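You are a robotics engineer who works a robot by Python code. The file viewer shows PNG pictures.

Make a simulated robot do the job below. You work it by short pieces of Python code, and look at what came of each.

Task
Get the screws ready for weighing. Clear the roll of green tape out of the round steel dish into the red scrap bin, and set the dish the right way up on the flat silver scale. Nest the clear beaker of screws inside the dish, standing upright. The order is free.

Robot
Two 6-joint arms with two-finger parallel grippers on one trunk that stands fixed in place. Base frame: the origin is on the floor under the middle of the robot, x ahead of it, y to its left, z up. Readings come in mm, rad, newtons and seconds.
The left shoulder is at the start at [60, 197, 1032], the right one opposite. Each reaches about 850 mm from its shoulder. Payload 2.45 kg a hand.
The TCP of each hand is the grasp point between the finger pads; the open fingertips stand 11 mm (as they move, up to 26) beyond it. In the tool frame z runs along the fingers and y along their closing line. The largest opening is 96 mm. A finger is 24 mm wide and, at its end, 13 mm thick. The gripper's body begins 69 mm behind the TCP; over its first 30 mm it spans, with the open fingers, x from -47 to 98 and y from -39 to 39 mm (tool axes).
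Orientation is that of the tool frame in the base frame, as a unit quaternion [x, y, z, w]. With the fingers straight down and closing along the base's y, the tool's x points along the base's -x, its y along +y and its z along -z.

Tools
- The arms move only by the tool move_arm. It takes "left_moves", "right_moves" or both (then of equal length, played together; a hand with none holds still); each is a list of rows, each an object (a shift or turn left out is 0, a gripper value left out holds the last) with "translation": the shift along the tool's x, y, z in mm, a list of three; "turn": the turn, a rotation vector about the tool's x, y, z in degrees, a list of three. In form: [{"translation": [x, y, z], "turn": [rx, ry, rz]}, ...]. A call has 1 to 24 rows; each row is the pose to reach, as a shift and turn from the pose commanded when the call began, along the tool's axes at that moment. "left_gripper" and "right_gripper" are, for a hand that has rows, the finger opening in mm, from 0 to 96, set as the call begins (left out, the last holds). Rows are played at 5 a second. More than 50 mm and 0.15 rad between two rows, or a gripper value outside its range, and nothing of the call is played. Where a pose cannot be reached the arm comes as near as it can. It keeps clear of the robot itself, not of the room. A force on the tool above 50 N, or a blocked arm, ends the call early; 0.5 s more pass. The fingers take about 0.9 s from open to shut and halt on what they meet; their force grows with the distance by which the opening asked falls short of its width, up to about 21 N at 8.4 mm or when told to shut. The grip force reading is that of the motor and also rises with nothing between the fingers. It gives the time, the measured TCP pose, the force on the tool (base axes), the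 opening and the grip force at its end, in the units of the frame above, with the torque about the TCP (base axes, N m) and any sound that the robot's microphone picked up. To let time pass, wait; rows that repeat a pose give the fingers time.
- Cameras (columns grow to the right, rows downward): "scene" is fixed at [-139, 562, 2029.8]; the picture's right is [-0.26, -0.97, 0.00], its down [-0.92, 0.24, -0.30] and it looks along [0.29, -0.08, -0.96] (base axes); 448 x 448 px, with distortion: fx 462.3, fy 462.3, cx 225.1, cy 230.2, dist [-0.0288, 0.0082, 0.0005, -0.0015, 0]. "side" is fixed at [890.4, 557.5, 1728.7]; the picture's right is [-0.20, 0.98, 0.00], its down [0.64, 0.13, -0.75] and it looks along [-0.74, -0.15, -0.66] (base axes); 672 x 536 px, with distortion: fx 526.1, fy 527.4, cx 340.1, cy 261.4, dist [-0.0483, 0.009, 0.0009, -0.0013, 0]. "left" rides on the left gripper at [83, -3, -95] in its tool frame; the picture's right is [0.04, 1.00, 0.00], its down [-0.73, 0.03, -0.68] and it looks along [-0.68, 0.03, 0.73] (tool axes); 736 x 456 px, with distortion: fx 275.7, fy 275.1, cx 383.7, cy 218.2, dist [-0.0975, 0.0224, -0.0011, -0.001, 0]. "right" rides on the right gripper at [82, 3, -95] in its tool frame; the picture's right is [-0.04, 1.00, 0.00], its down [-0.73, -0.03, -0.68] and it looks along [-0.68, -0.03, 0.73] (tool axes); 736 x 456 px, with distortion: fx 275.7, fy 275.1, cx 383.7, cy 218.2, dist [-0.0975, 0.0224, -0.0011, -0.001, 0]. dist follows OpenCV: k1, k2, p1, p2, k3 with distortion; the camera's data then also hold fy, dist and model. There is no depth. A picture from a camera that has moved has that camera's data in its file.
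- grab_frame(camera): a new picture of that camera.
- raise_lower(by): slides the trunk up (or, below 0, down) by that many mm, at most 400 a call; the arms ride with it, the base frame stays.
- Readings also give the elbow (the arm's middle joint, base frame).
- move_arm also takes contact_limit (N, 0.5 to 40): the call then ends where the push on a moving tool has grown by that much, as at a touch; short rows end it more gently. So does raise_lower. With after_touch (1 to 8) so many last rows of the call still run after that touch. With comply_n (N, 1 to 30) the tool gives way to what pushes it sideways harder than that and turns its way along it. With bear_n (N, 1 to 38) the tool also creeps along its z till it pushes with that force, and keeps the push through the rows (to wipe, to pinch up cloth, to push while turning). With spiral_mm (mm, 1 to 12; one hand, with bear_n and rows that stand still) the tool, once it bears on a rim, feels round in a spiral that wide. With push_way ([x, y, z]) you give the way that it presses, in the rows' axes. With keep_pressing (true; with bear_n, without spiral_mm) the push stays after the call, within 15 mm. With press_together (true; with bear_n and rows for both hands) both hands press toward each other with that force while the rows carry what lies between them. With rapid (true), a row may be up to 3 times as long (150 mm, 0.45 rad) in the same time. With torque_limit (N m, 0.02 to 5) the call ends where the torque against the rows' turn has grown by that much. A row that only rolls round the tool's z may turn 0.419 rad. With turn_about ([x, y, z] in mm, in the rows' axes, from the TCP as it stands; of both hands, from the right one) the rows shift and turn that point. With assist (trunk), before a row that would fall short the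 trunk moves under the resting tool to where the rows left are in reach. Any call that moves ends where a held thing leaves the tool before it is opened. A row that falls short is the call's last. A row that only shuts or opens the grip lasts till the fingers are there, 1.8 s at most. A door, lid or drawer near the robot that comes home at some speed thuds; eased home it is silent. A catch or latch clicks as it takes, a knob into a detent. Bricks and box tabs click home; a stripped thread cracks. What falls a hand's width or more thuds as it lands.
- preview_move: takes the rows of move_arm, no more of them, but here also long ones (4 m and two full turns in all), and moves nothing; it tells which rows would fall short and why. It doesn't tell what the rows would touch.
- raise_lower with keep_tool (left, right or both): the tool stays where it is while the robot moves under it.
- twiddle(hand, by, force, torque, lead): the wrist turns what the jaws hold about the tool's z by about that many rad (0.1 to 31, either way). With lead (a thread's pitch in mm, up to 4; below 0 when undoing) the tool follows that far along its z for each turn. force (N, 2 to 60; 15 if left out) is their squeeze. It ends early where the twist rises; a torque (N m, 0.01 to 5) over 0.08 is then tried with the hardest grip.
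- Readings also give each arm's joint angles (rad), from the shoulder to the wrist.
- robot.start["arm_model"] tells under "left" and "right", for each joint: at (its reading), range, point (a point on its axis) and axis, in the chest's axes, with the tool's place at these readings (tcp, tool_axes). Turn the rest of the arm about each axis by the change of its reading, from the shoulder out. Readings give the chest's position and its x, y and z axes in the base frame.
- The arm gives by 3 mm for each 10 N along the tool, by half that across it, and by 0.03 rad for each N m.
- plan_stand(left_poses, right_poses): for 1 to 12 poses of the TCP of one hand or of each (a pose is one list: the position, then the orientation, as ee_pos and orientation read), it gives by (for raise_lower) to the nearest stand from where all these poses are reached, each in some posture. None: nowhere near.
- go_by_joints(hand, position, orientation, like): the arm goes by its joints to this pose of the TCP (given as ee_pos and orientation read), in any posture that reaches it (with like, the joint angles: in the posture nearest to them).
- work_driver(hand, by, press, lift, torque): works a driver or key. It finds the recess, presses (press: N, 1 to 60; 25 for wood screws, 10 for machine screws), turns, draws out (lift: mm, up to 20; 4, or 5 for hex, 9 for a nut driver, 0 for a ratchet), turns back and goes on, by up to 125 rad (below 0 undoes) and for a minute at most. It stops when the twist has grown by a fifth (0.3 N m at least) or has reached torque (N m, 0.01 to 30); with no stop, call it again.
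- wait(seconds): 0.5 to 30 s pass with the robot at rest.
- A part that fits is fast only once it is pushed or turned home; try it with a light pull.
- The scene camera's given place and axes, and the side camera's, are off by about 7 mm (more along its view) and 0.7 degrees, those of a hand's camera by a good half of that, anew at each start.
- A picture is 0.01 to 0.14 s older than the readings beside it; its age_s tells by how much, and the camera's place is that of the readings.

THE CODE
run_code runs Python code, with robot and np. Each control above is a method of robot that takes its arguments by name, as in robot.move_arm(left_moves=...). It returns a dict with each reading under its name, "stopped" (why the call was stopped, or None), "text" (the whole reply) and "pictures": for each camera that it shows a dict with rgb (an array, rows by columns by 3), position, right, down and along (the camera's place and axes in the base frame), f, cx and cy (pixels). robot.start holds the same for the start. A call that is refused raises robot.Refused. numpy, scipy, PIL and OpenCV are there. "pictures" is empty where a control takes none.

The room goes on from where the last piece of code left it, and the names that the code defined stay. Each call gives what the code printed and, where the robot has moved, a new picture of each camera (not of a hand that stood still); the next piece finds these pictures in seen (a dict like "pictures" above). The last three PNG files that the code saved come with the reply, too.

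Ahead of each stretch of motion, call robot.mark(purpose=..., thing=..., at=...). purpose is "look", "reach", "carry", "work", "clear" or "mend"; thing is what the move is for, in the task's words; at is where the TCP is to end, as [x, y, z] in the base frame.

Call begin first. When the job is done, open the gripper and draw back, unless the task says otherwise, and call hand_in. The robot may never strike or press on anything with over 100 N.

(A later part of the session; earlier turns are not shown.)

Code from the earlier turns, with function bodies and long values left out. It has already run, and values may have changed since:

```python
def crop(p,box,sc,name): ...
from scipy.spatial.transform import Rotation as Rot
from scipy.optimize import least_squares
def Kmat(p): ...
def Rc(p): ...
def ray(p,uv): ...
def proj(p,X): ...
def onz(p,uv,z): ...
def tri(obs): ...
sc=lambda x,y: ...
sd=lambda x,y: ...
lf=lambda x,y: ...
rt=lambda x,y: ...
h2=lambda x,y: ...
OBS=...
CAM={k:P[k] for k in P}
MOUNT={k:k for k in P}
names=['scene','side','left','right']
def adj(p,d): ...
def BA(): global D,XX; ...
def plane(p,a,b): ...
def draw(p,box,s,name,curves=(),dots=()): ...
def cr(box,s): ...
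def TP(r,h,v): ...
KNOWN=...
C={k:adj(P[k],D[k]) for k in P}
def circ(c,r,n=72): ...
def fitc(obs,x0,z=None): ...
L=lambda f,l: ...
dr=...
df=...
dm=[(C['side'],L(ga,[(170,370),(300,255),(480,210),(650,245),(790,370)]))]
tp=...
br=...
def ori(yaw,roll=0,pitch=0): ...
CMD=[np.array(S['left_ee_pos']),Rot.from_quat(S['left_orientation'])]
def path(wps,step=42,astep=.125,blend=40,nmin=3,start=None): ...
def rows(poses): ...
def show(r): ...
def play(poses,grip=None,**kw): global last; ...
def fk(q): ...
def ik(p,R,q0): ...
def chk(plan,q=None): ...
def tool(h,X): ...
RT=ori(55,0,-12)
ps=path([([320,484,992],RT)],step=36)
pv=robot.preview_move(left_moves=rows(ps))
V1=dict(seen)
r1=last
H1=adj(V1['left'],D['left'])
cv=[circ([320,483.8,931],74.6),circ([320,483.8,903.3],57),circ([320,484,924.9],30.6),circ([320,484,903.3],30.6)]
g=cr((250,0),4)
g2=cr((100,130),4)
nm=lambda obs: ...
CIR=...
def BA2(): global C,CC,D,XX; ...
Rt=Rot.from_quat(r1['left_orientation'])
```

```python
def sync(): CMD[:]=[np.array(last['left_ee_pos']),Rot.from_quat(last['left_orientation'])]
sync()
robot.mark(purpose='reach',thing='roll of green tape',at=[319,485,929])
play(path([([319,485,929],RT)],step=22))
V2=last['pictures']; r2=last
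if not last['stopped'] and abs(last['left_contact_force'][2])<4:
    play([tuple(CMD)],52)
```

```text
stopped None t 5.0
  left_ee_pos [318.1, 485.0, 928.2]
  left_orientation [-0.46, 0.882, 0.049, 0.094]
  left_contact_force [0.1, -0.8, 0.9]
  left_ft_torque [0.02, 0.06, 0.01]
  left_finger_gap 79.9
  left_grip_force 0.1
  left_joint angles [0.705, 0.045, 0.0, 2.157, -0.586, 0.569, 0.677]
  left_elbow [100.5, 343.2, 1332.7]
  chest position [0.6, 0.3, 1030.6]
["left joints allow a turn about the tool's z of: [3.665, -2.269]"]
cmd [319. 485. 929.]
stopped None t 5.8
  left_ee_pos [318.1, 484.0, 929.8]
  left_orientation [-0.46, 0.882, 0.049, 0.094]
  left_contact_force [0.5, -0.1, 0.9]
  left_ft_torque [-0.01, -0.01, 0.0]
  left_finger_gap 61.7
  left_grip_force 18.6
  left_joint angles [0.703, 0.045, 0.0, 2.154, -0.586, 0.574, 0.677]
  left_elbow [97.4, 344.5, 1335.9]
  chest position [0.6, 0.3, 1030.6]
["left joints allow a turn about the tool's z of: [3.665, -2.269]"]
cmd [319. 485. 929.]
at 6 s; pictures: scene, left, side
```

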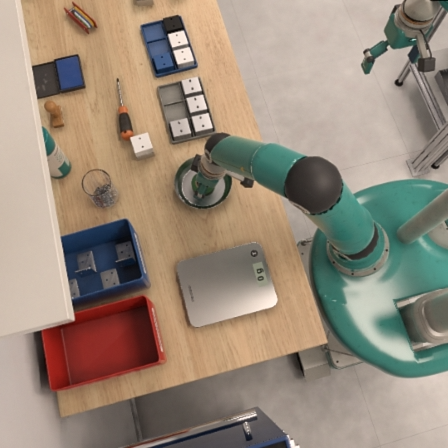

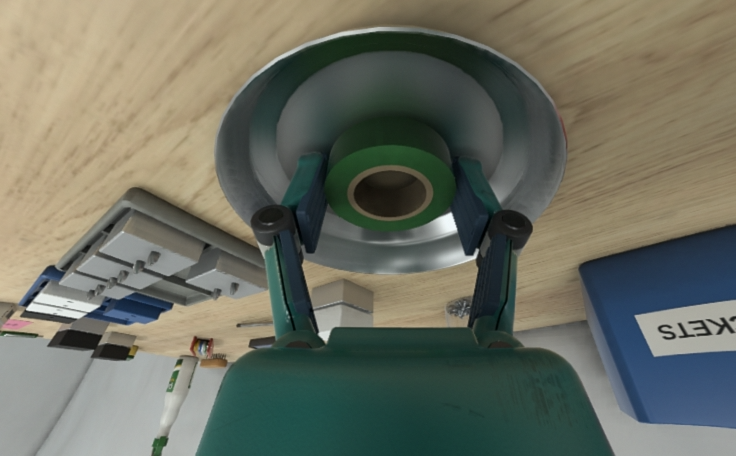

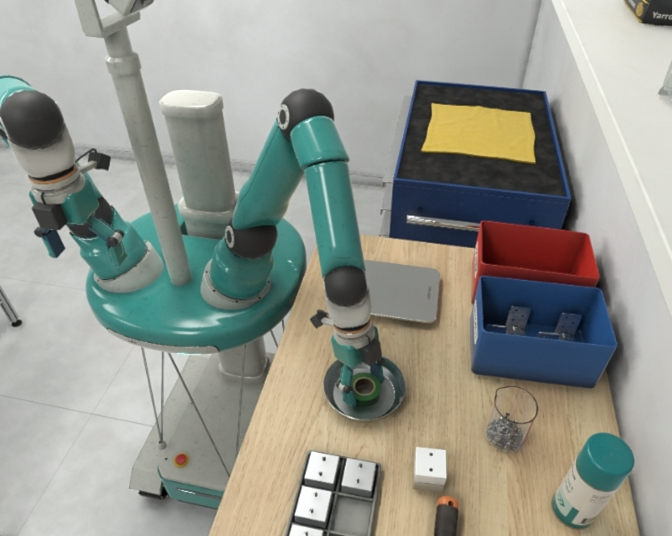

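```python
V3=dict(seen); r3=last
RB=ori(90,0,-12)
ps=path([([319,485,1005],RT),([170,545,1085],ori(70,0,-12)),([-12,650,1092],RB),([-19,735,1080],RB),([-19,785,1055],RB)],step=42)
pv=robot.preview_move(left_moves=rows(ps)); print(len(ps),pv['text'])
if 'fall short:' not in pv['text']:
    robot.mark(purpose='carry',thing='roll of green tape',at=[-19,832,933])
    play(ps)
```

```text
17 every row is in reach
stopped None t 9.6
  left_ee_pos [-21.2, 783.0, 1053.2]
  left_orientation [0.703, -0.703, -0.073, -0.075]
  left_contact_force [1.0, -0.1, -0.3]
  left_ft_torque [0.0, -0.02, -0.01]
  left_finger_gap 61.7
  left_grip_force 19.1
  left_joint angles [1.763, 0.433, 0.0, 0.826, 0.105, 1.333, -0.187]
  left_elbow [28.5, 458.0, 1248.2]
  chest position [0.4, 0.4, 1030.6]
["left joints allow a turn about the tool's z of: [2.793, -3.142]"]
cmd [ -19.  785. 1055.]
at 10 s; pictures: scene, left, side
```

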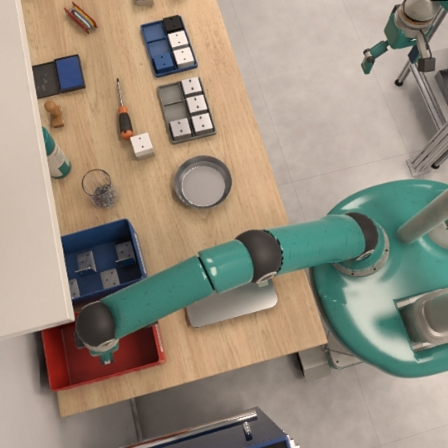

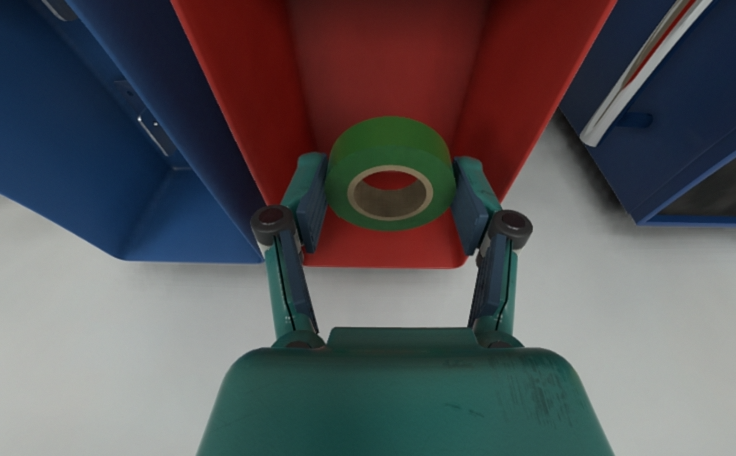

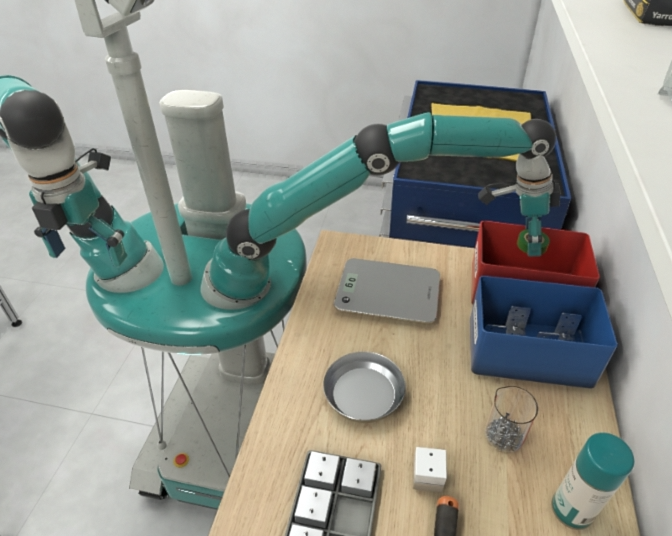

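```python
V4=dict(seen); r4=last
H=adj(V4['left'],D['left'])
print(onz(H,np.array([(171,0),(219,105),(262,195),(618,0),(560,103),(504,198),(320,267),(450,268)]),1020.5))
print(onz(H,np.array([(288,0),(314,145),(491,0),(452,150)]),900))
g=cr((30,285),8)
print('rim inner',onz(C['scene'],np.array(L(g,[(880,92),(400,220),(935,130),(1028,570),(990,620),(240,832),(165,800),(103,390)])),1020.5))
box=lambda z:np.array([(-91,683,z),(53,683,z),(53,914,z),(-91,914,z),(-91,683,z)],float)
den=lambda B:np.concatenate([np.linspace(B[i],B[i+1],20) for i in range(len(B)-1)])
Sd=adj(V4['side'],D['side'])
draw(Sd,(460,120,620,300),6,'a.png',[den(box(1020.5))],dots=[TP(r4,'left',v) for v in([110,0,-104],[83,-3,-95],[0,-31,23],[-47,0,-69],[90,0,-135])])
draw(H,(100,0,680,330),2,'b.png',[den(box(1020.5))[25:75],den(box(900))[25:75]])
H3=adj(V3['left'],D['left']); draw(H3,(200,10,580,290),3,'c.png',[circ(CC[k][:3],CC[k][3]) for k in('rim','floor','mid','tape')])
```

```text
[[  57.4  715.9 1020.5]
 [  57.7  756.4 1020.5]
 [  57.8  819.4 1020.5]
 [ -95.   710.1 1020.5]
 [ -95.4  749.6 1020.5]
 [ -95.1  817.1 1020.5]
 [  37.2  922.8 1020.5]
 [ -84.5  921.1 1020.5]]
[[ 51.1 748.5 900. ]
 [ 53.2 880.1 900. ]
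 [-91.8 743.  900. ]
 [-94.7 881.8 900. ]]
rim inner [[  53.9  695.6 1020.5]
 [  53.7  829.1 1020.5]
 [  39.8  683.3 1020.5]
 [ -80.6  684.6 1020.5]
 [ -90.5  697.1 1020.5]
 [ -91.9  897.4 1020.5]
 [ -79.   915.1 1020.5]
 [  29.5  914.4 1020.5]]
at 10 s; pictures: a.png, b.png, c.png
```

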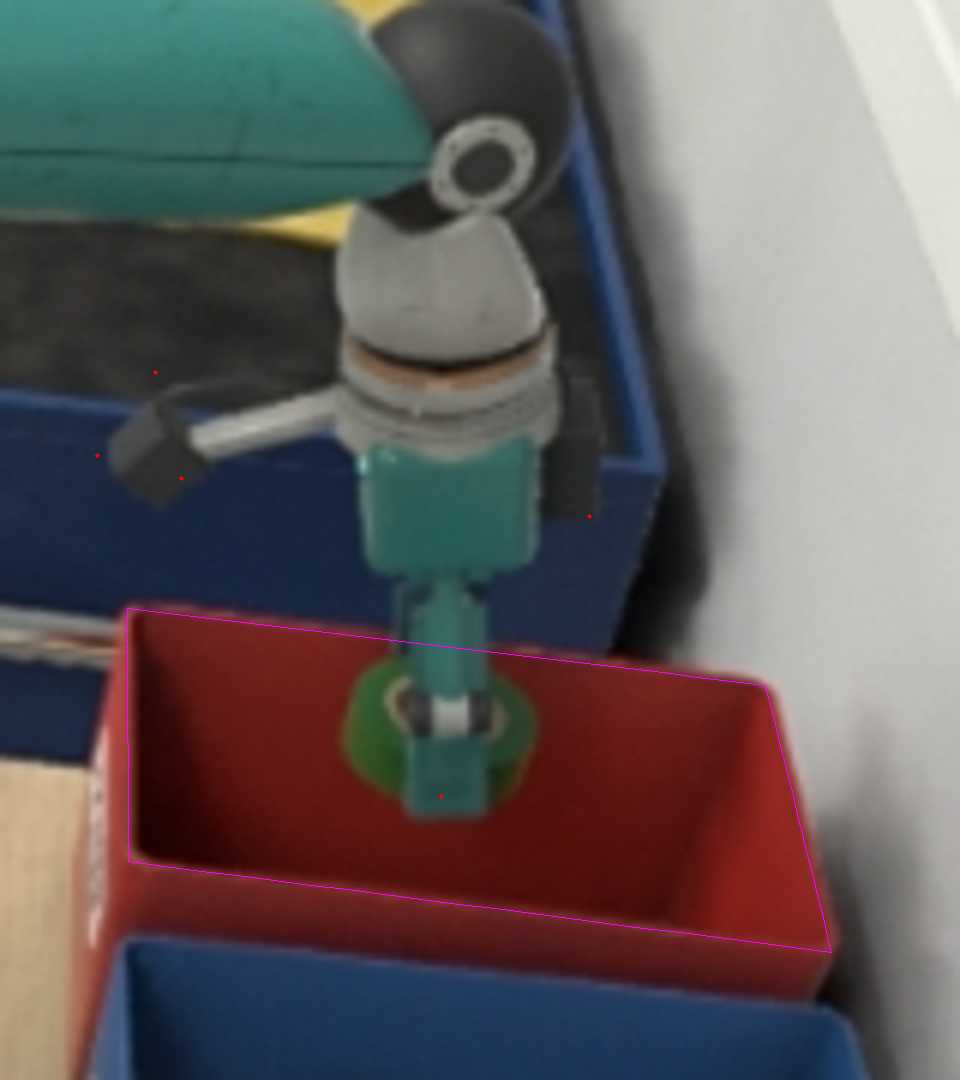

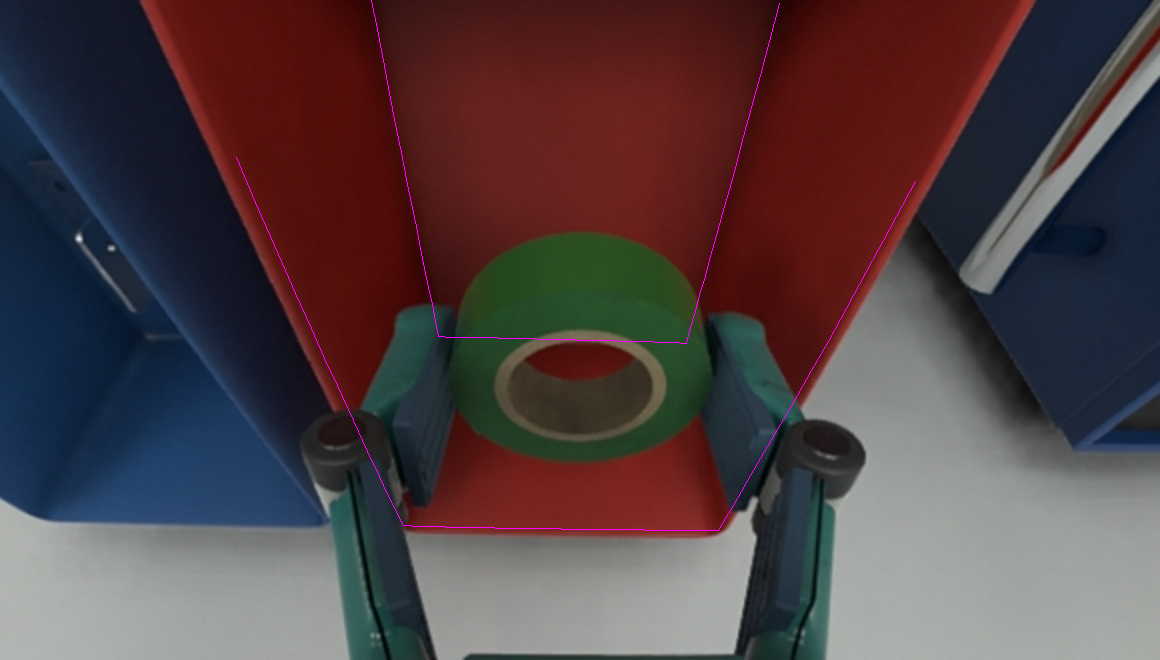

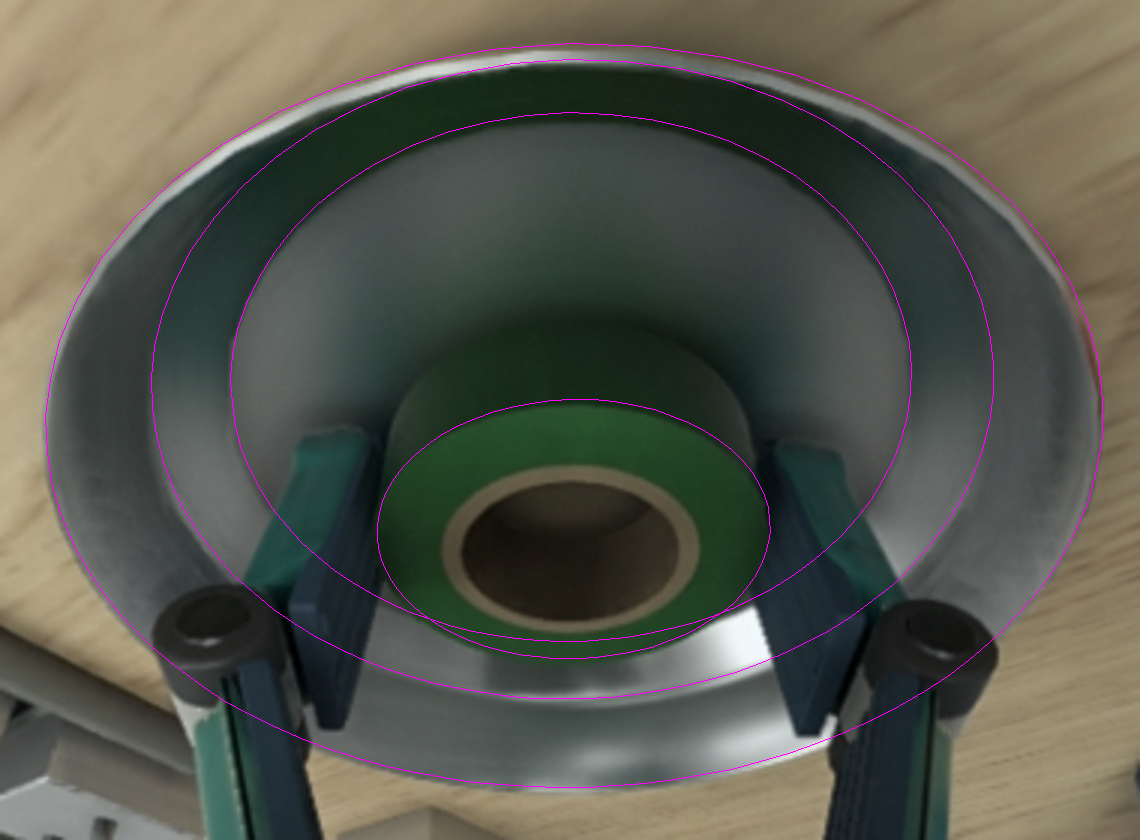

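```python
ps=path([([-17.5,832,1000],RB),([-17.5,836,943],RB)],step=30,blend=25)
pv=robot.preview_move(left_moves=rows(ps)); print(len(ps),pv['text'])
if 'fall short:' not in pv['text']:
    play(ps)
    if not last['stopped']:
        play([(np.array([-17.5,836,z]),RB) for z in(939,935,932,929)],contact_limit=3)
```

```text
7 every row is in reach
stopped None t 11.3
  left_ee_pos [-19.5, 834.5, 941.5]
  left_orientation [0.703, -0.703, -0.073, -0.075]
  left_contact_force [0.7, 0.3, -0.1]
  left_ft_torque [0.01, 0.0, 0.01]
  left_finger_gap 61.7
  left_grip_force 18.9
  left_joint angles [1.728, 0.714, 0.0, 0.651, 0.089, 1.223, -0.162]
  left_elbow [24.8, 502.5, 1167.4]
  chest position [0.4, 0.5, 1030.6]
["left joints allow a turn about the tool's z of: [2.793, -3.142]"]
cmd [-17.5 836.  943. ]
stopped stopped in row 4 (left hand): the force on the tool changed by as much as was asked; the commanded pose now lies on the row's line, as far along as the tool got t 13.1
  left_ee_pos [-19.5, 833.7, 929.6]
  left_orientation [0.704, -0.703, -0.074, -0.074]
  left_contact_force [-0.2, 0.4, 0.9]
  left_ft_torque [0.01, -0.01, 0.02]
  left_finger_gap 61.7
  left_grip_force 19.4
  left_joint angles [1.724, 0.714, 0.0, 0.693, 0.089, 1.182, -0.164]
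  left_elbow [24.8, 502.5, 1167.4]
  chest position [0.4, 0.3, 1030.5]
["left joints allow a turn about the tool's z of: [2.793, -3.142]", "stopped in row 4 (left hand): the force on the tool changed by as much as was asked; the commanded pose now lies on the row's line, as far along as the tool got"]
cmd [-19.5 833.7 929.6]
at 13 s; pictures: scene, left, side
```

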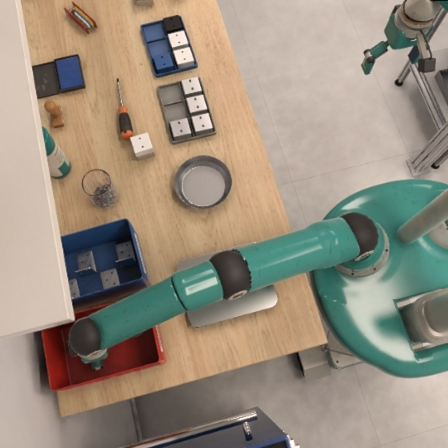

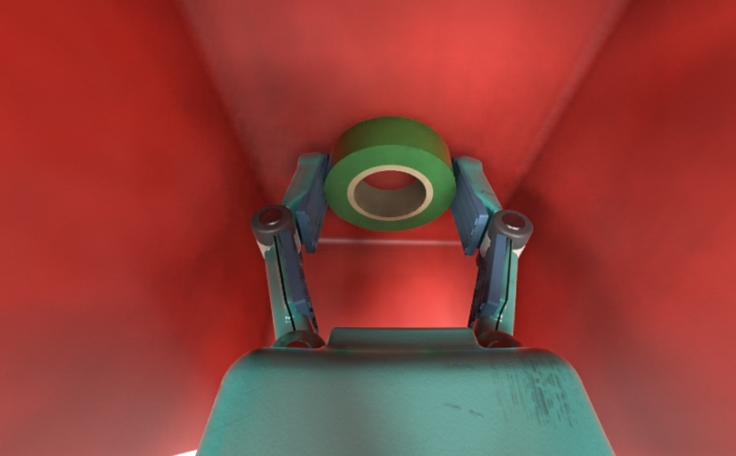

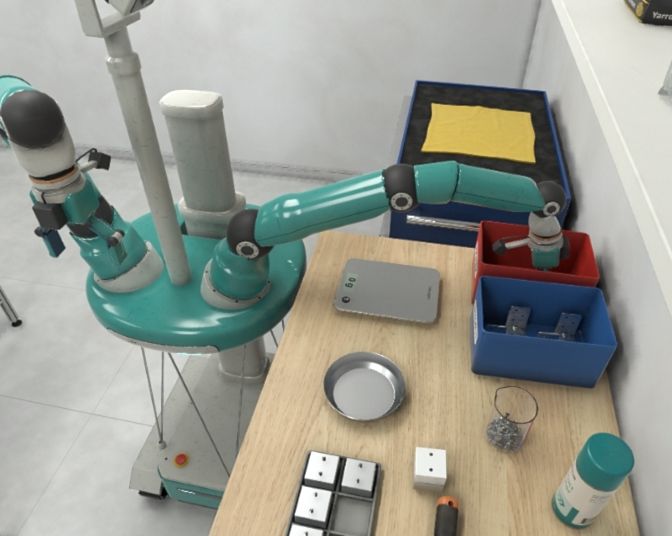

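```python
robot.mark(purpose='clear',thing='roll of green tape',at=[-19,780,1056])
play([tuple(CMD)],72)
ps=path([([-19.5,830,1000],RB),([-19.5,780,1056],RB)],step=36,blend=25)
play(ps)
V5=last['pictures']
RD=ori(90,-19)
def dishpose(c,back=0,dz=0): return np.array([c[0]+77.1,c[1],933.6+dz])-back*RD.apply([0,0,1])
DC=CC['rim'][:2]
if not last['stopped']:
    ps=path([([-10,715,1088],RB),([90,590,1085],ori(90,-5,-8)),([340,495,1030],ori(90,-17,-1)),(dishpose(DC,42),RD)],step=44)
    pv=robot.preview_move(left_moves=rows(ps)); print(len(ps),pv['text'])
    if 'fall short:' not in pv['text']:
        robot.mark(purpose='reach',thing='round steel dish',at=dishpose(DC).round().tolist())
        play(ps,22)
```

```text
stopped None t 13.7
  left_ee_pos [-20.5, 836.2, 928.6]
  left_orientation [0.704, -0.703, -0.074, -0.074]
  left_contact_force [0.0, 0.5, -0.2]
  left_ft_torque [0.02, 0.03, 0.0]
  left_finger_gap 72.0
  left_grip_force 0.1
  left_joint angles [1.726, 0.717, 0.0, 0.688, 0.089, 1.183, -0.166]
  left_elbow [24.5, 502.7, 1162.5]
  chest position [0.4, 0.3, 1030.6]
["left joints allow a turn about the tool's z of: [2.793, -3.142]"]
cmd [-19.5 833.7 929.6]
stopped None t 15.5
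  left_ee_pos [-20.1, 779.8, 1055.1]
  left_orientation [0.703, -0.703, -0.074, -0.075]
  left_contact_force [-0.5, -0.6, 1.8]
  left_ft_torque [-0.01, -0.01, -0.03]
  left_finger_gap 72.0
  left_grip_force 0.2
  left_joint angles [1.759, 0.414, 0.0, 0.857, 0.105, 1.319, -0.187]
  left_elbow [28.2, 451.8, 1252.5]
  chest position [0.4, 0.3, 1030.6]
["left joints allow a turn about the tool's z of: [2.793, -3.142]"]
cmd [ -19.5  780.  1056. ]
16 every row is in reach
stopped None t 19.1
  left_ee_pos [412.3, 489.9, 973.2]
  left_orientation [-0.697, 0.698, 0.116, -0.116]
  left_contact_force [0.0, -0.8, -0.6]
  left_ft_torque [0.03, -0.04, -0.01]
  left_finger_gap 21.5
  left_grip_force 0.0
  left_joint angles [0.483, 0.501, 0.0, 1.309, -0.456, 1.489, 1.222]
  left_elbow [231.3, 378.1, 1259.6]
  chest position [0.8, 0.4, 1030.6]
["left joints allow a turn about the tool's z of: [4.189, -1.745]"]
cmd [412.1 488.2 973.3]
at 19 s; pictures: scene, left, side
```

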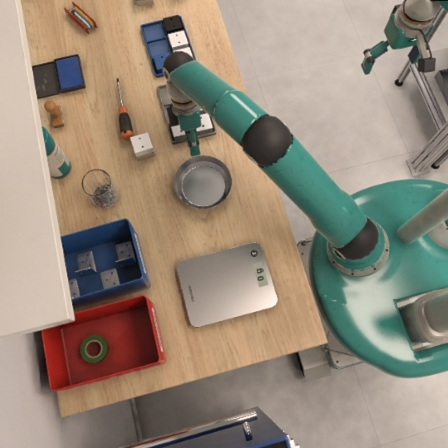

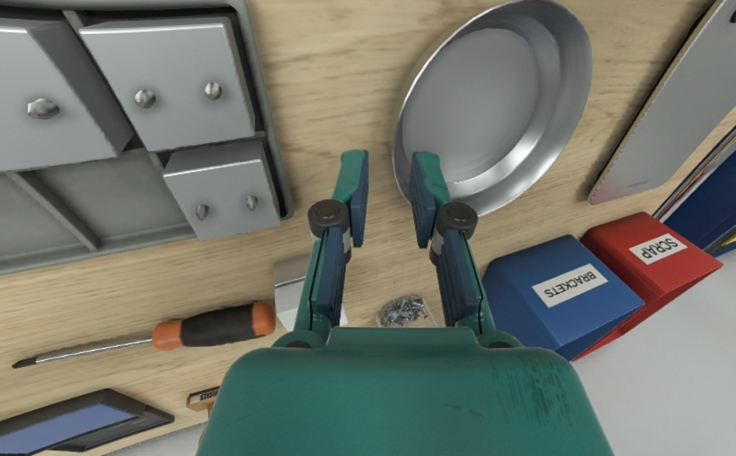

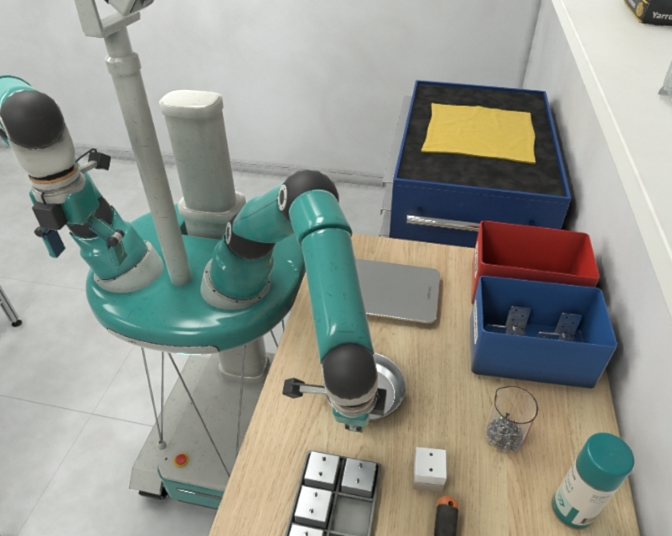

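```python
V6=dict(seen); r6=last
H=adj(V6['left'],D['left'])
draw(H,(320,0,620,260),4,'a.png',[circ(CC[k][:3],CC[k][3]) for k in('rim','floor','mid')],dots=[TP(r6,'left',[a,b,26]) for a in(-12,12) for b in(-10.75,10.75)])
draw(H,(320,0,620,260),4,'b.png')
for n_,f,l in(('scene',sc,[(625,572),(958,482),(1040,738),(688,834),(936,533),(935,570),(958,665)]),('side',sd,[(408,372),(98,330),(145,174),(423,207)])):
    print(n_,onz(C[n_],np.array(L(f,l)),915.3))
```

```text
scene [[132.2 605.4 915.3]
 [134.  390.  915.3]
 [-33.  387.4 915.3]
 [-32.7 606.3 915.3]
 [105.9 412.6 915.3]
 [ 83.4 419.8 915.3]
 [ 22.7 422.7 915.3]]
side [[138.7 608.9 915.3]
 [141.3 391.2 915.3]
 [-29.1 393.2 915.3]
 [-32.8 609.9 915.3]]
at 19 s; pictures: a.png, b.png
```

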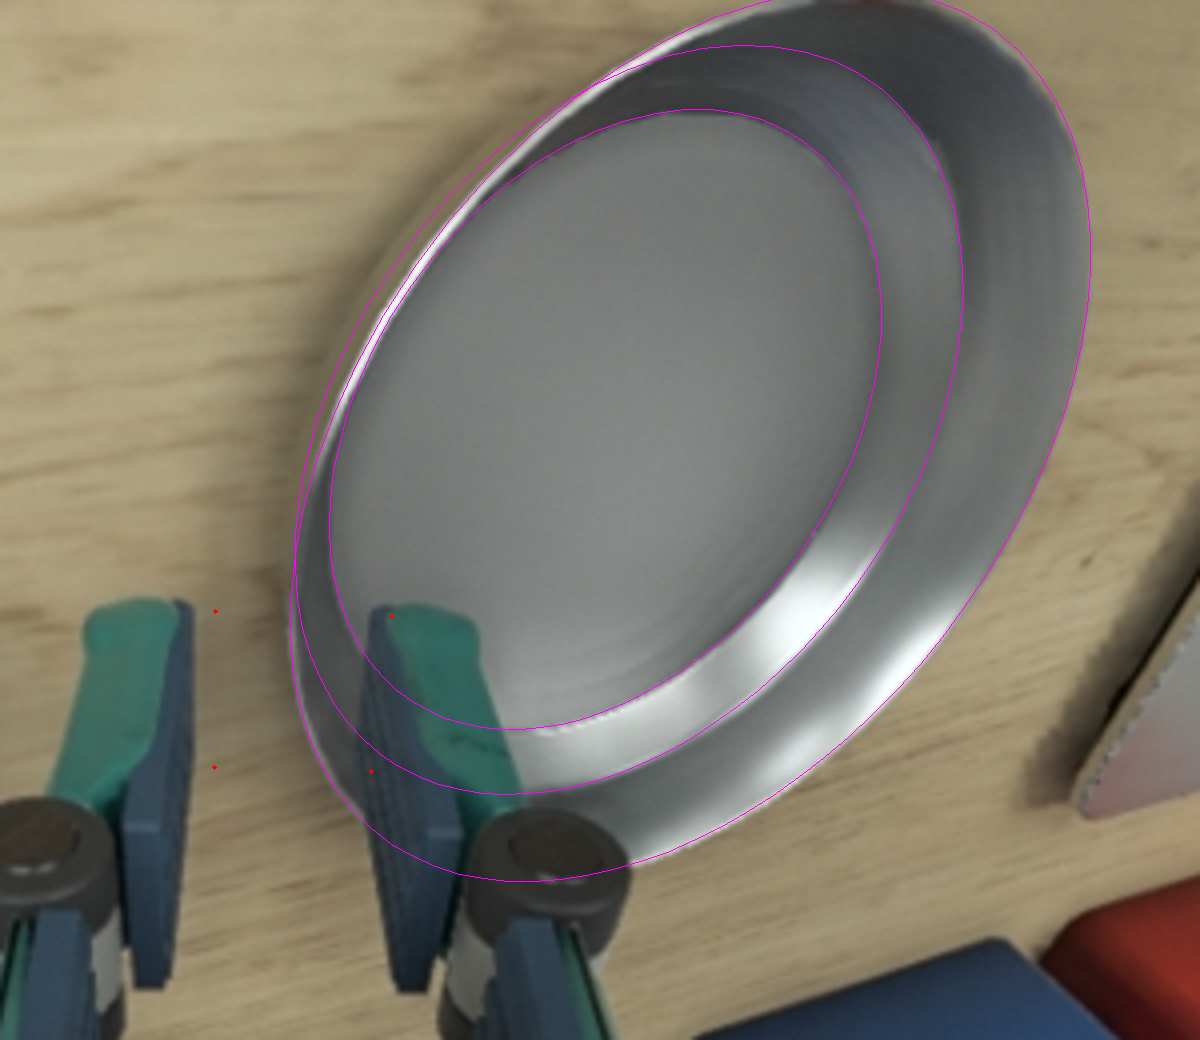

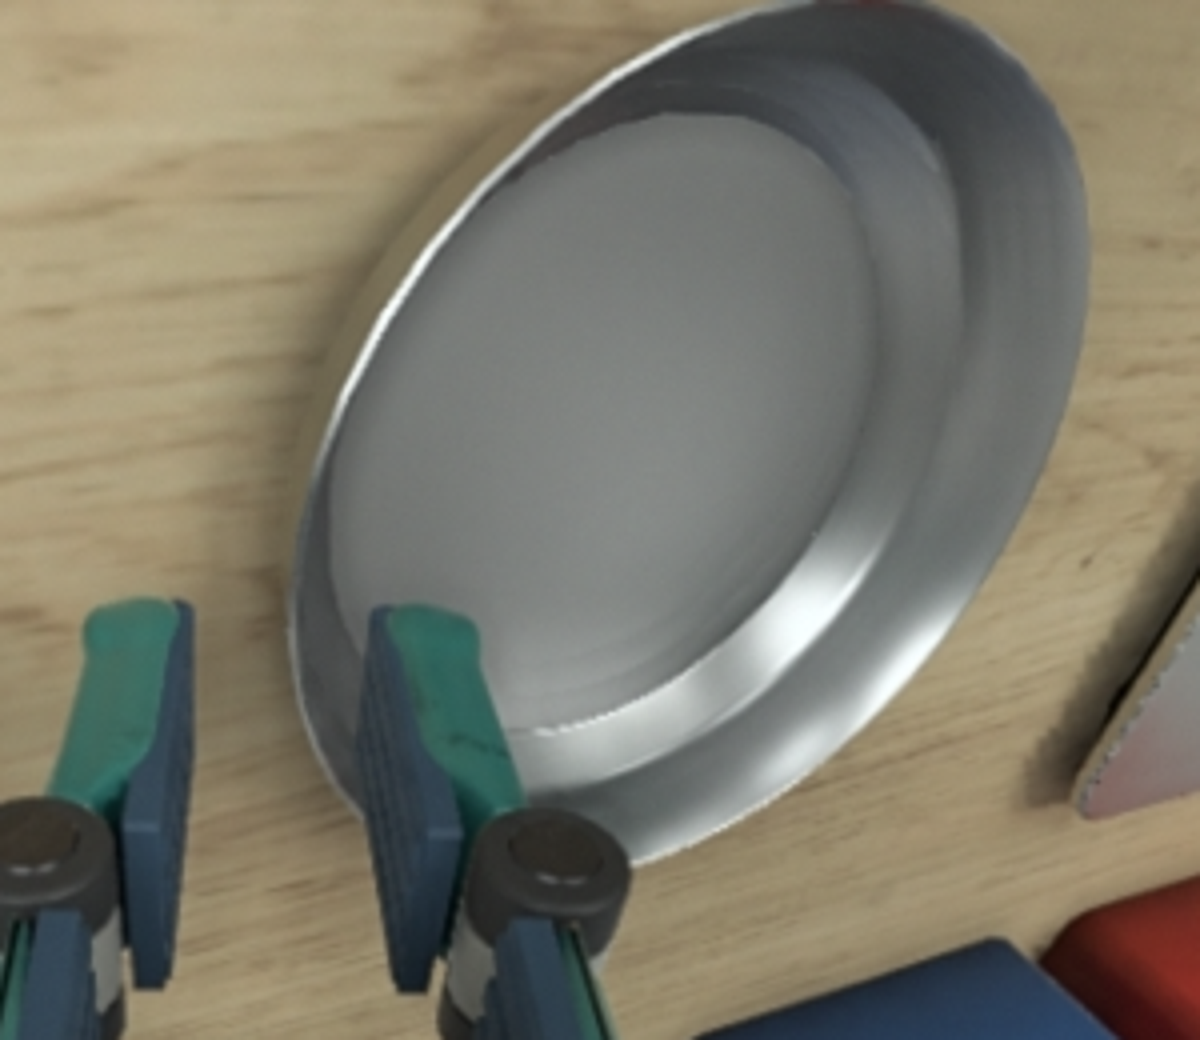

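```python
G=dishpose(DC,1)+[-1.5,-0.7,0]
play(path([(G,RD)],step=18))
if not last['stopped'] and np.linalg.norm(last['left_contact_force'])<4:
    play([tuple(CMD)],0)
```

```text
stopped None t 20.5
  left_ee_pos [397.0, 489.0, 934.9]
  left_orientation [0.698, -0.698, -0.116, 0.115]
  left_contact_force [-0.6, 0.9, 0.5]
  left_ft_torque [0.01, 0.01, -0.01]
  left_finger_gap 21.5
  left_grip_force 0.1
  left_joint angles [0.522, 0.499, 0.0, 1.442, -0.471, 1.354, 1.246]
  left_elbow [225.8, 380.7, 1259.8]
  chest position [0.7, 0.3, 1030.6]
["left joints allow a turn about the tool's z of: [4.189, -1.745]"]
cmd [397.3 487.5 934.5]
stopped None t 21.3
  left_ee_pos [396.7, 488.5, 935.1]
  left_orientation [0.698, -0.698, -0.115, 0.114]
  left_contact_force [0.0, -0.4, -0.2]
  left_ft_torque [0.04, -0.05, 0.0]
  left_finger_gap 3.3
  left_grip_force 18.1
  left_joint angles [0.52, 0.496, 0.0, 1.445, -0.471, 1.353, 1.248]
  left_elbow [225.0, 380.1, 1259.1]
  chest position [0.7, 0.4, 1030.5]
["left joints allow a turn about the tool's z of: [4.189, -1.745]"]
cmd [397.3 487.5 934.5]
at 21 s; pictures: scene, left, side
```

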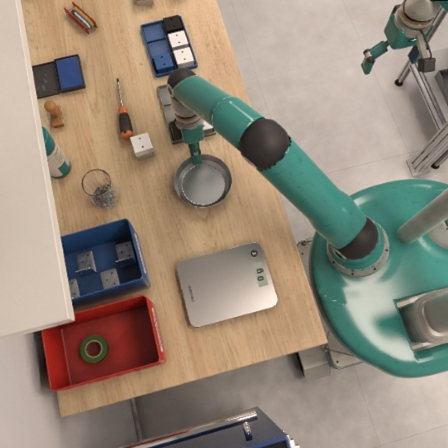

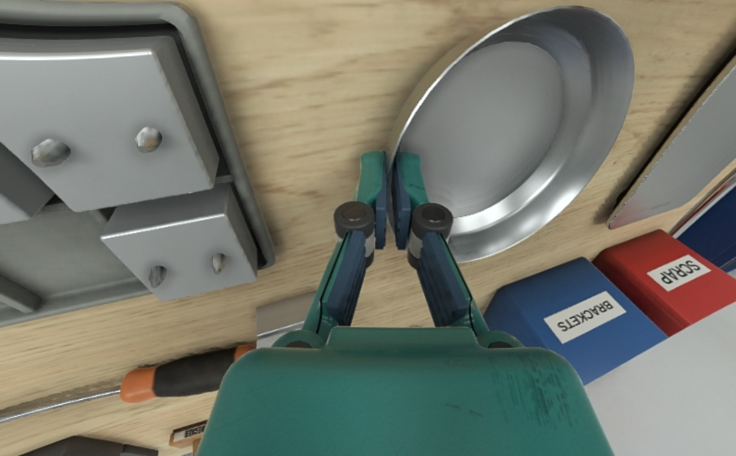

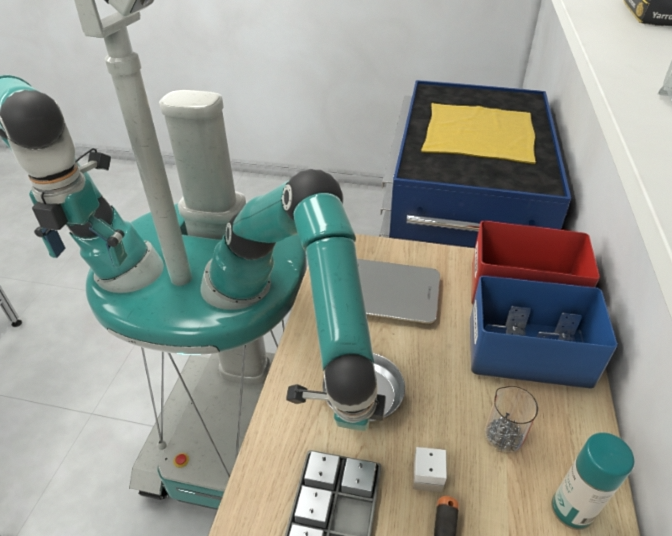

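```python
V7=dict(seen); r7=last
SCc=np.array([53,506.]); G2=G+np.r_[SCc-DC,0]
ps=path([(G+[-5,0,58],RD),(G2+[15,0,64],RD),(G2+[0,0,36],RD)],step=32,blend=30)
pv=robot.preview_move(left_moves=rows(ps)); print(len(ps),pv['text'])
if 'fall short:' not in pv['text']:
    robot.mark(purpose='carry',thing='round steel dish',at=(G2+[0,0,19]).round().tolist())
    play(ps)
    V8=last['pictures']; r8=last
    def inhand(X,r): return TP(r,'left',Rot.from_quat(r7['left_orientation']).inv().apply(X-np.array(r7['left_ee_pos'])))
    draw(adj(V7['left'],D['left']),(340,0,660,280),3,'a.png',[circ(CC[k][:3],CC[k][3]) for k in('rim','floor','mid')])
    draw(adj(V8['left'],D['left']),(340,0,660,280),3,'b.png',[inhand(circ(CC[k][:3],CC[k][3]),r8) for k in('rim','floor','mid')])
```

```text
13 every row is in reach
stopped None t 24.2
  left_ee_pos [128.8, 506.6, 969.9]
  left_orientation [-0.698, 0.698, 0.114, -0.115]
  left_contact_force [-0.7, -0.4, -1.3]
  left_ft_torque [0.01, -0.09, 0.01]
  left_finger_gap 3.3
  left_grip_force 18.5
  left_joint angles [1.047, -0.096, 0.0, 2.112, -0.531, 1.054, 0.833]
  left_elbow [62.3, 313.6, 1348.4]
  chest position [0.5, 0.5, 1030.6]
["left joints allow a turn about the tool's z of: [3.84, -2.094]"]
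cmd [128.9 505.3 970.5]
Traceback (most recent call last):
  File "code18", line 12, in <module>
    draw(adj(V8['left'],D['left']),(340,0,660,280),3,'b.png',[inhand(circ(CC[k][:3],CC[k][3]),r8) for k in('rim','floor','mid')])
             ~~^^^^^^^^
KeyError: 'left'
at 24 s; pictures: scene, left, side, a.png
```

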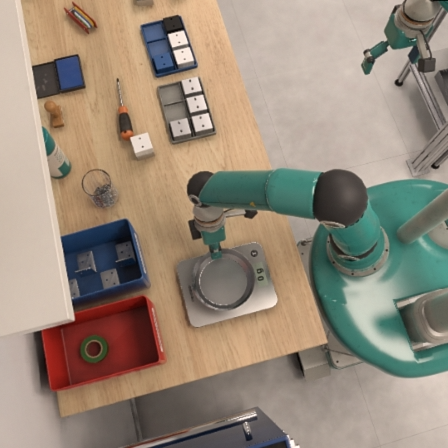

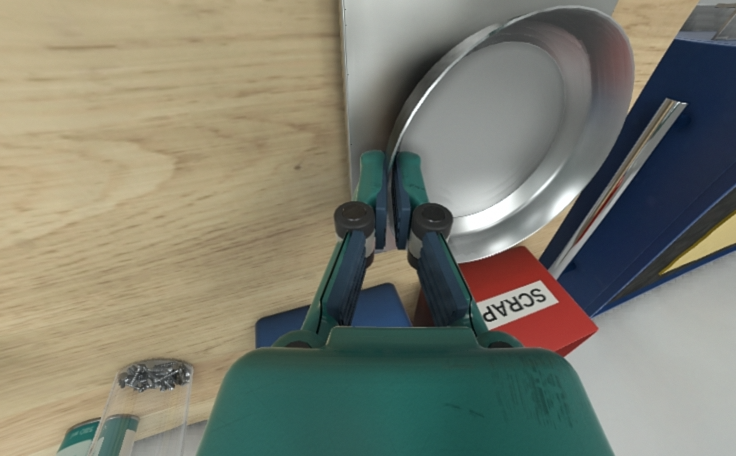

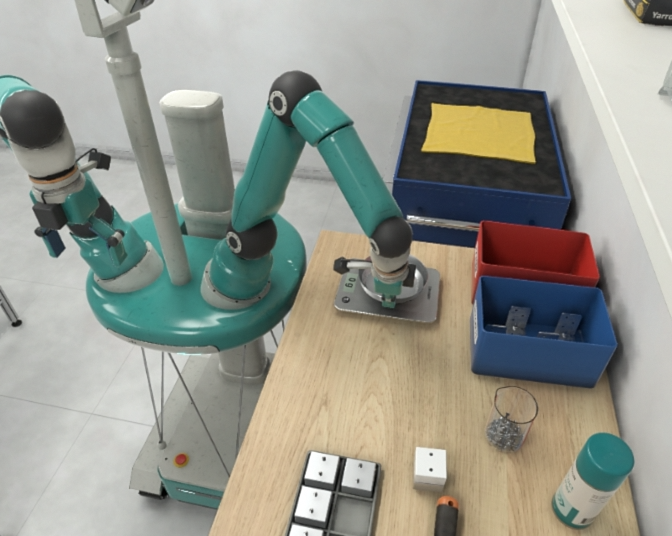

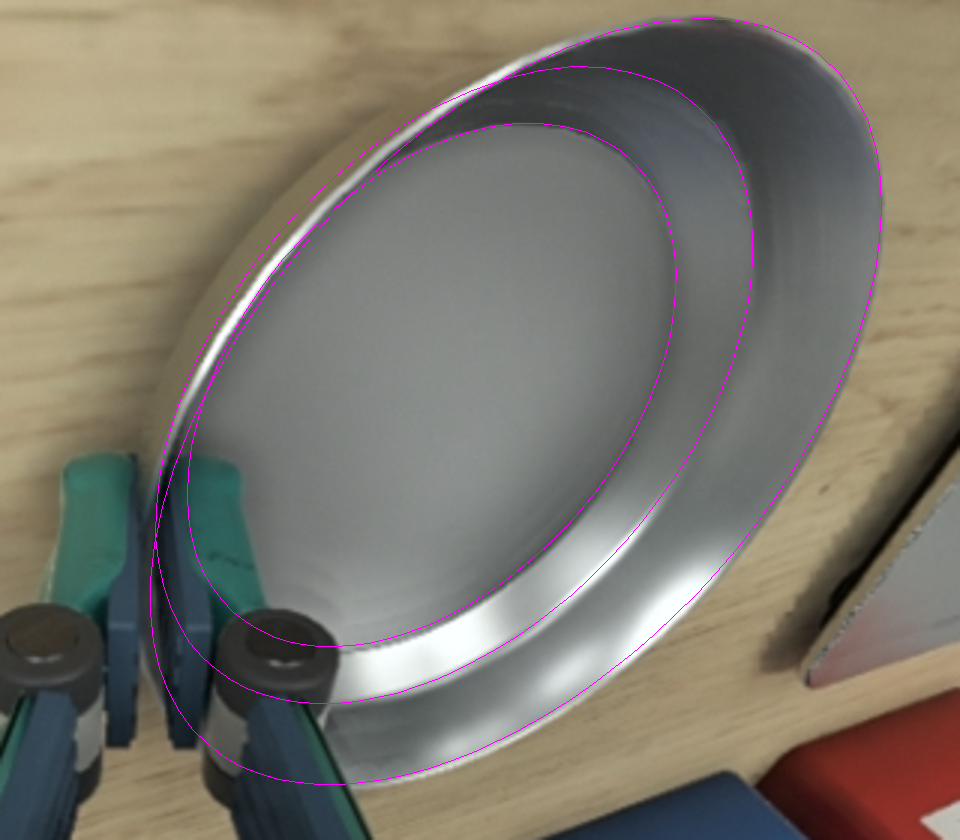

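```python
V8=dict(seen)
play([(G2+[0,0,z],RD) for z in(31,26,22,19,16,13)],contact_limit=3)
H=adj(V8['left'],D['left']); b=CC['beak']
draw(H,(40,340,240,456),5,'a.png',[circ([b[0],b[1],z],33.5) for z in(897,950)])
```

```text
stopped stopped in row 6 (left hand): the force on the tool changed by as much as was asked; the commanded pose now lies on the row's line, as far along as the tool got t 25.9
  left_ee_pos [128.0, 507.2, 952.2]
  left_orientation [0.698, -0.698, -0.115, 0.114]
  left_contact_force [0.1, -0.2, 0.6]
  left_ft_torque [-0.01, -0.03, 0.04]
  left_finger_gap 3.3
  left_grip_force 18.8
  left_joint angles [1.052, -0.063, 0.0, 2.138, -0.55, 0.998, 0.864]
  left_elbow [67.2, 325.0, 1343.2]
  chest position [0.5, 0.3, 1030.5]
["left joints allow a turn about the tool's z of: [3.84, -2.094]", "stopped in row 6 (left hand): the force on the tool changed by as much as was asked; the commanded pose now lies on the row's line, as far along as the tool got"]
cmd [128.  507.2 952.2]
at 26 s; pictures: scene, left, side, a.png
```

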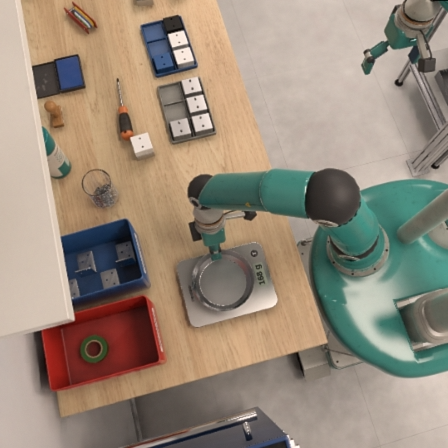

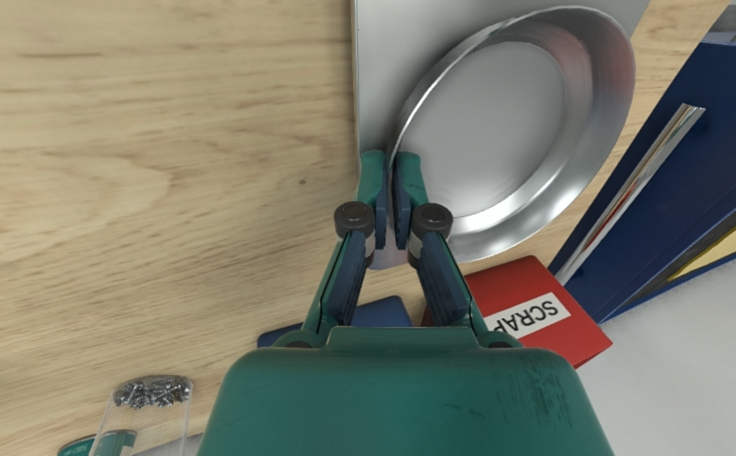

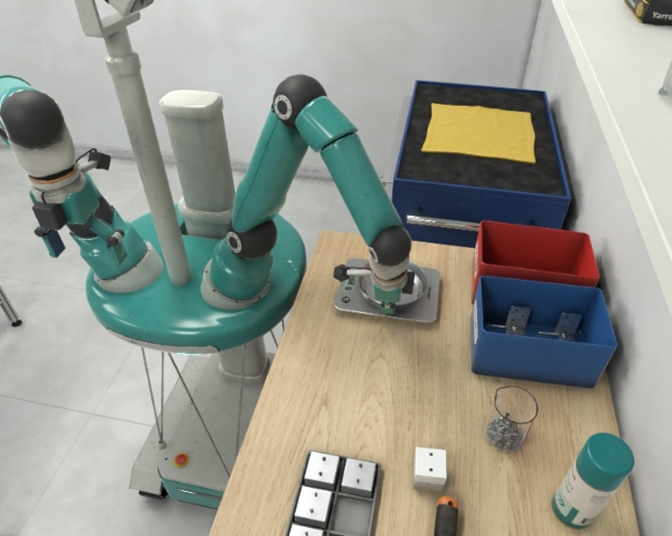

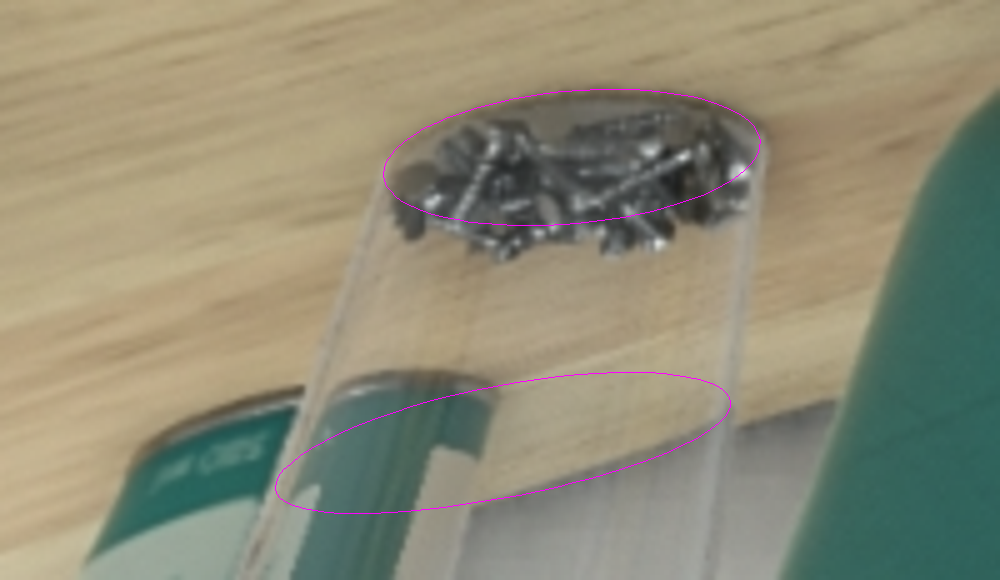

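```python
p0=CMD[0].copy(); up=p0-50*RD.apply([0,0,1])
robot.mark(purpose='clear',thing='round steel dish',at=up.round().tolist())
play([tuple(CMD)],20)
play(path([(up,RD)],step=30))
RK=ori(65,0,-20); GB=np.array([359.5,744,974.]); pre=GB-60*RK.apply([0,0,1])
if not last['stopped']:
    ps=path([([250,560,1065],ori(76,-7,-11)),([335,690,1062],RK),(pre,RK)],step=40)
    pv=robot.preview_move(left_moves=rows(ps+[(GB,RK),(GB+[0,0,50],RK),(np.array([320,600,1045.]),RK),(np.array([53,507,1050.]),ori(80,0,-20)),(np.array([53,507,992.]),ori(80,0,-20))])); print(len(ps),pv['text'])
    if 'fall short:' not in pv['text']:
        robot.mark(purpose='reach',thing='clear beaker of screws',at=GB.round().tolist())
        play(ps,96)
```

```text
stopped None t 26.5
  left_ee_pos [128.3, 507.2, 952.0]
  left_orientation [0.698, -0.698, -0.115, 0.114]
  left_contact_force [-0.1, -0.1, 0.1]
  left_ft_torque [-0.02, -0.01, -0.01]
  left_finger_gap 19.9
  left_grip_force 0.0
  left_joint angles [1.052, -0.061, 0.0, 2.138, -0.55, 0.998, 0.864]
  left_elbow [67.9, 324.7, 1343.0]
  chest position [0.5, 0.4, 1030.6]
["left joints allow a turn about the tool's z of: [3.84, -2.094]"]
cmd [128.  507.2 952.2]
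stopped None t 27.6
  left_ee_pos [143.9, 505.8, 999.6]
  left_orientation [-0.696, 0.698, 0.117, -0.119]
  left_contact_force [-0.3, -1.0, 0.8]
  left_ft_torque [0.02, 0.01, -0.01]
  left_finger_gap 19.9
  left_grip_force 0.0
  left_joint angles [0.967, -0.112, 0.0, 2.03, -0.513, 1.185, 0.85]
  left_elbow [60.6, 312.3, 1347.6]
  chest position [0.4, 0.2, 1030.6]
["left joints allow a turn about the tool's z of: [3.84, -2.094]"]
cmd [144.3 507.2 999.5]
11 every row is in reach
stopped None t 30.2
  left_ee_pos [350.9, 725.1, 1030.0]
  left_orientation [-0.531, 0.83, 0.094, 0.143]
  left_contact_force [0.1, 0.0, 0.5]
  left_ft_torque [0.0, 0.02, 0.02]
  left_finger_gap 95.9
  left_grip_force 0.1
  left_joint angles [0.944, 0.4, 0.0, 1.091, -0.29, 1.031, 0.237]
  left_elbow [156.3, 421.6, 1265.2]
  chest position [0.8, 0.5, 1030.6]
["left joints allow a turn about the tool's z of: [3.142, -2.793]"]
cmd [ 350.8  725.4 1030.4]
at 30 s; pictures: scene, left, side
```

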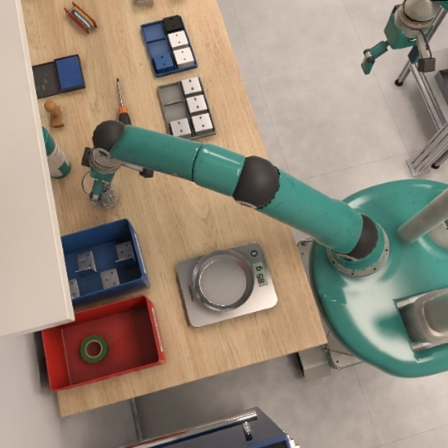

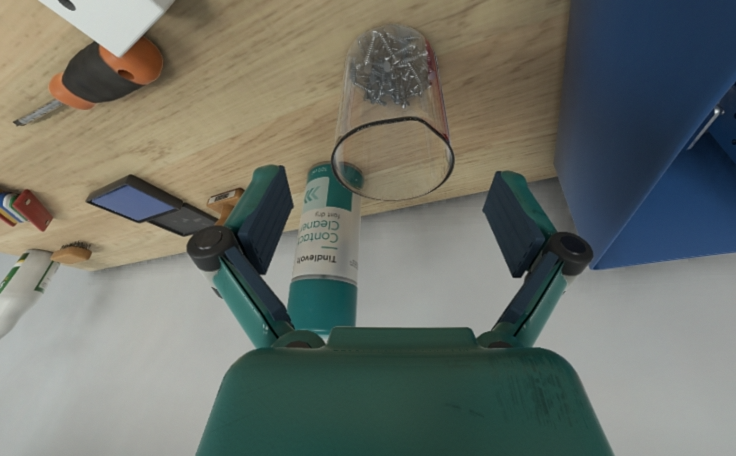

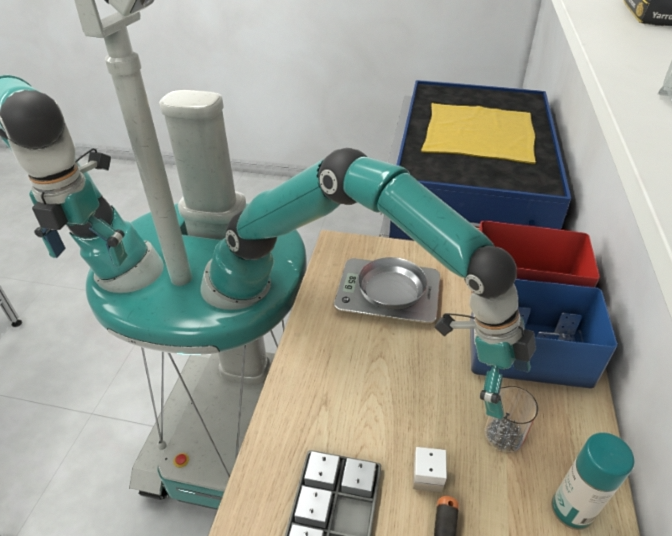

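```python
V9=dict(seen); r9=last
H=adj(V9['left'],D['left'])
draw(H,(290,10,500,220),4,'a.png',[circ([b[0],b[1],z],34.7) for z in(897,992.4)])
dc=[circ([52.6,507,CC[k][2]+17.1],CC[k][3]) for k in('rim','floor')]
draw(adj(V9['side'],D['side']),(325,245,450,335),8,'b.png',dc)
draw(adj(V9['scene'],D['scene']),(170,235,285,332),8,'c.png',dc)
```

```text
at 30 s; pictures: a.png, b.png, c.png
```

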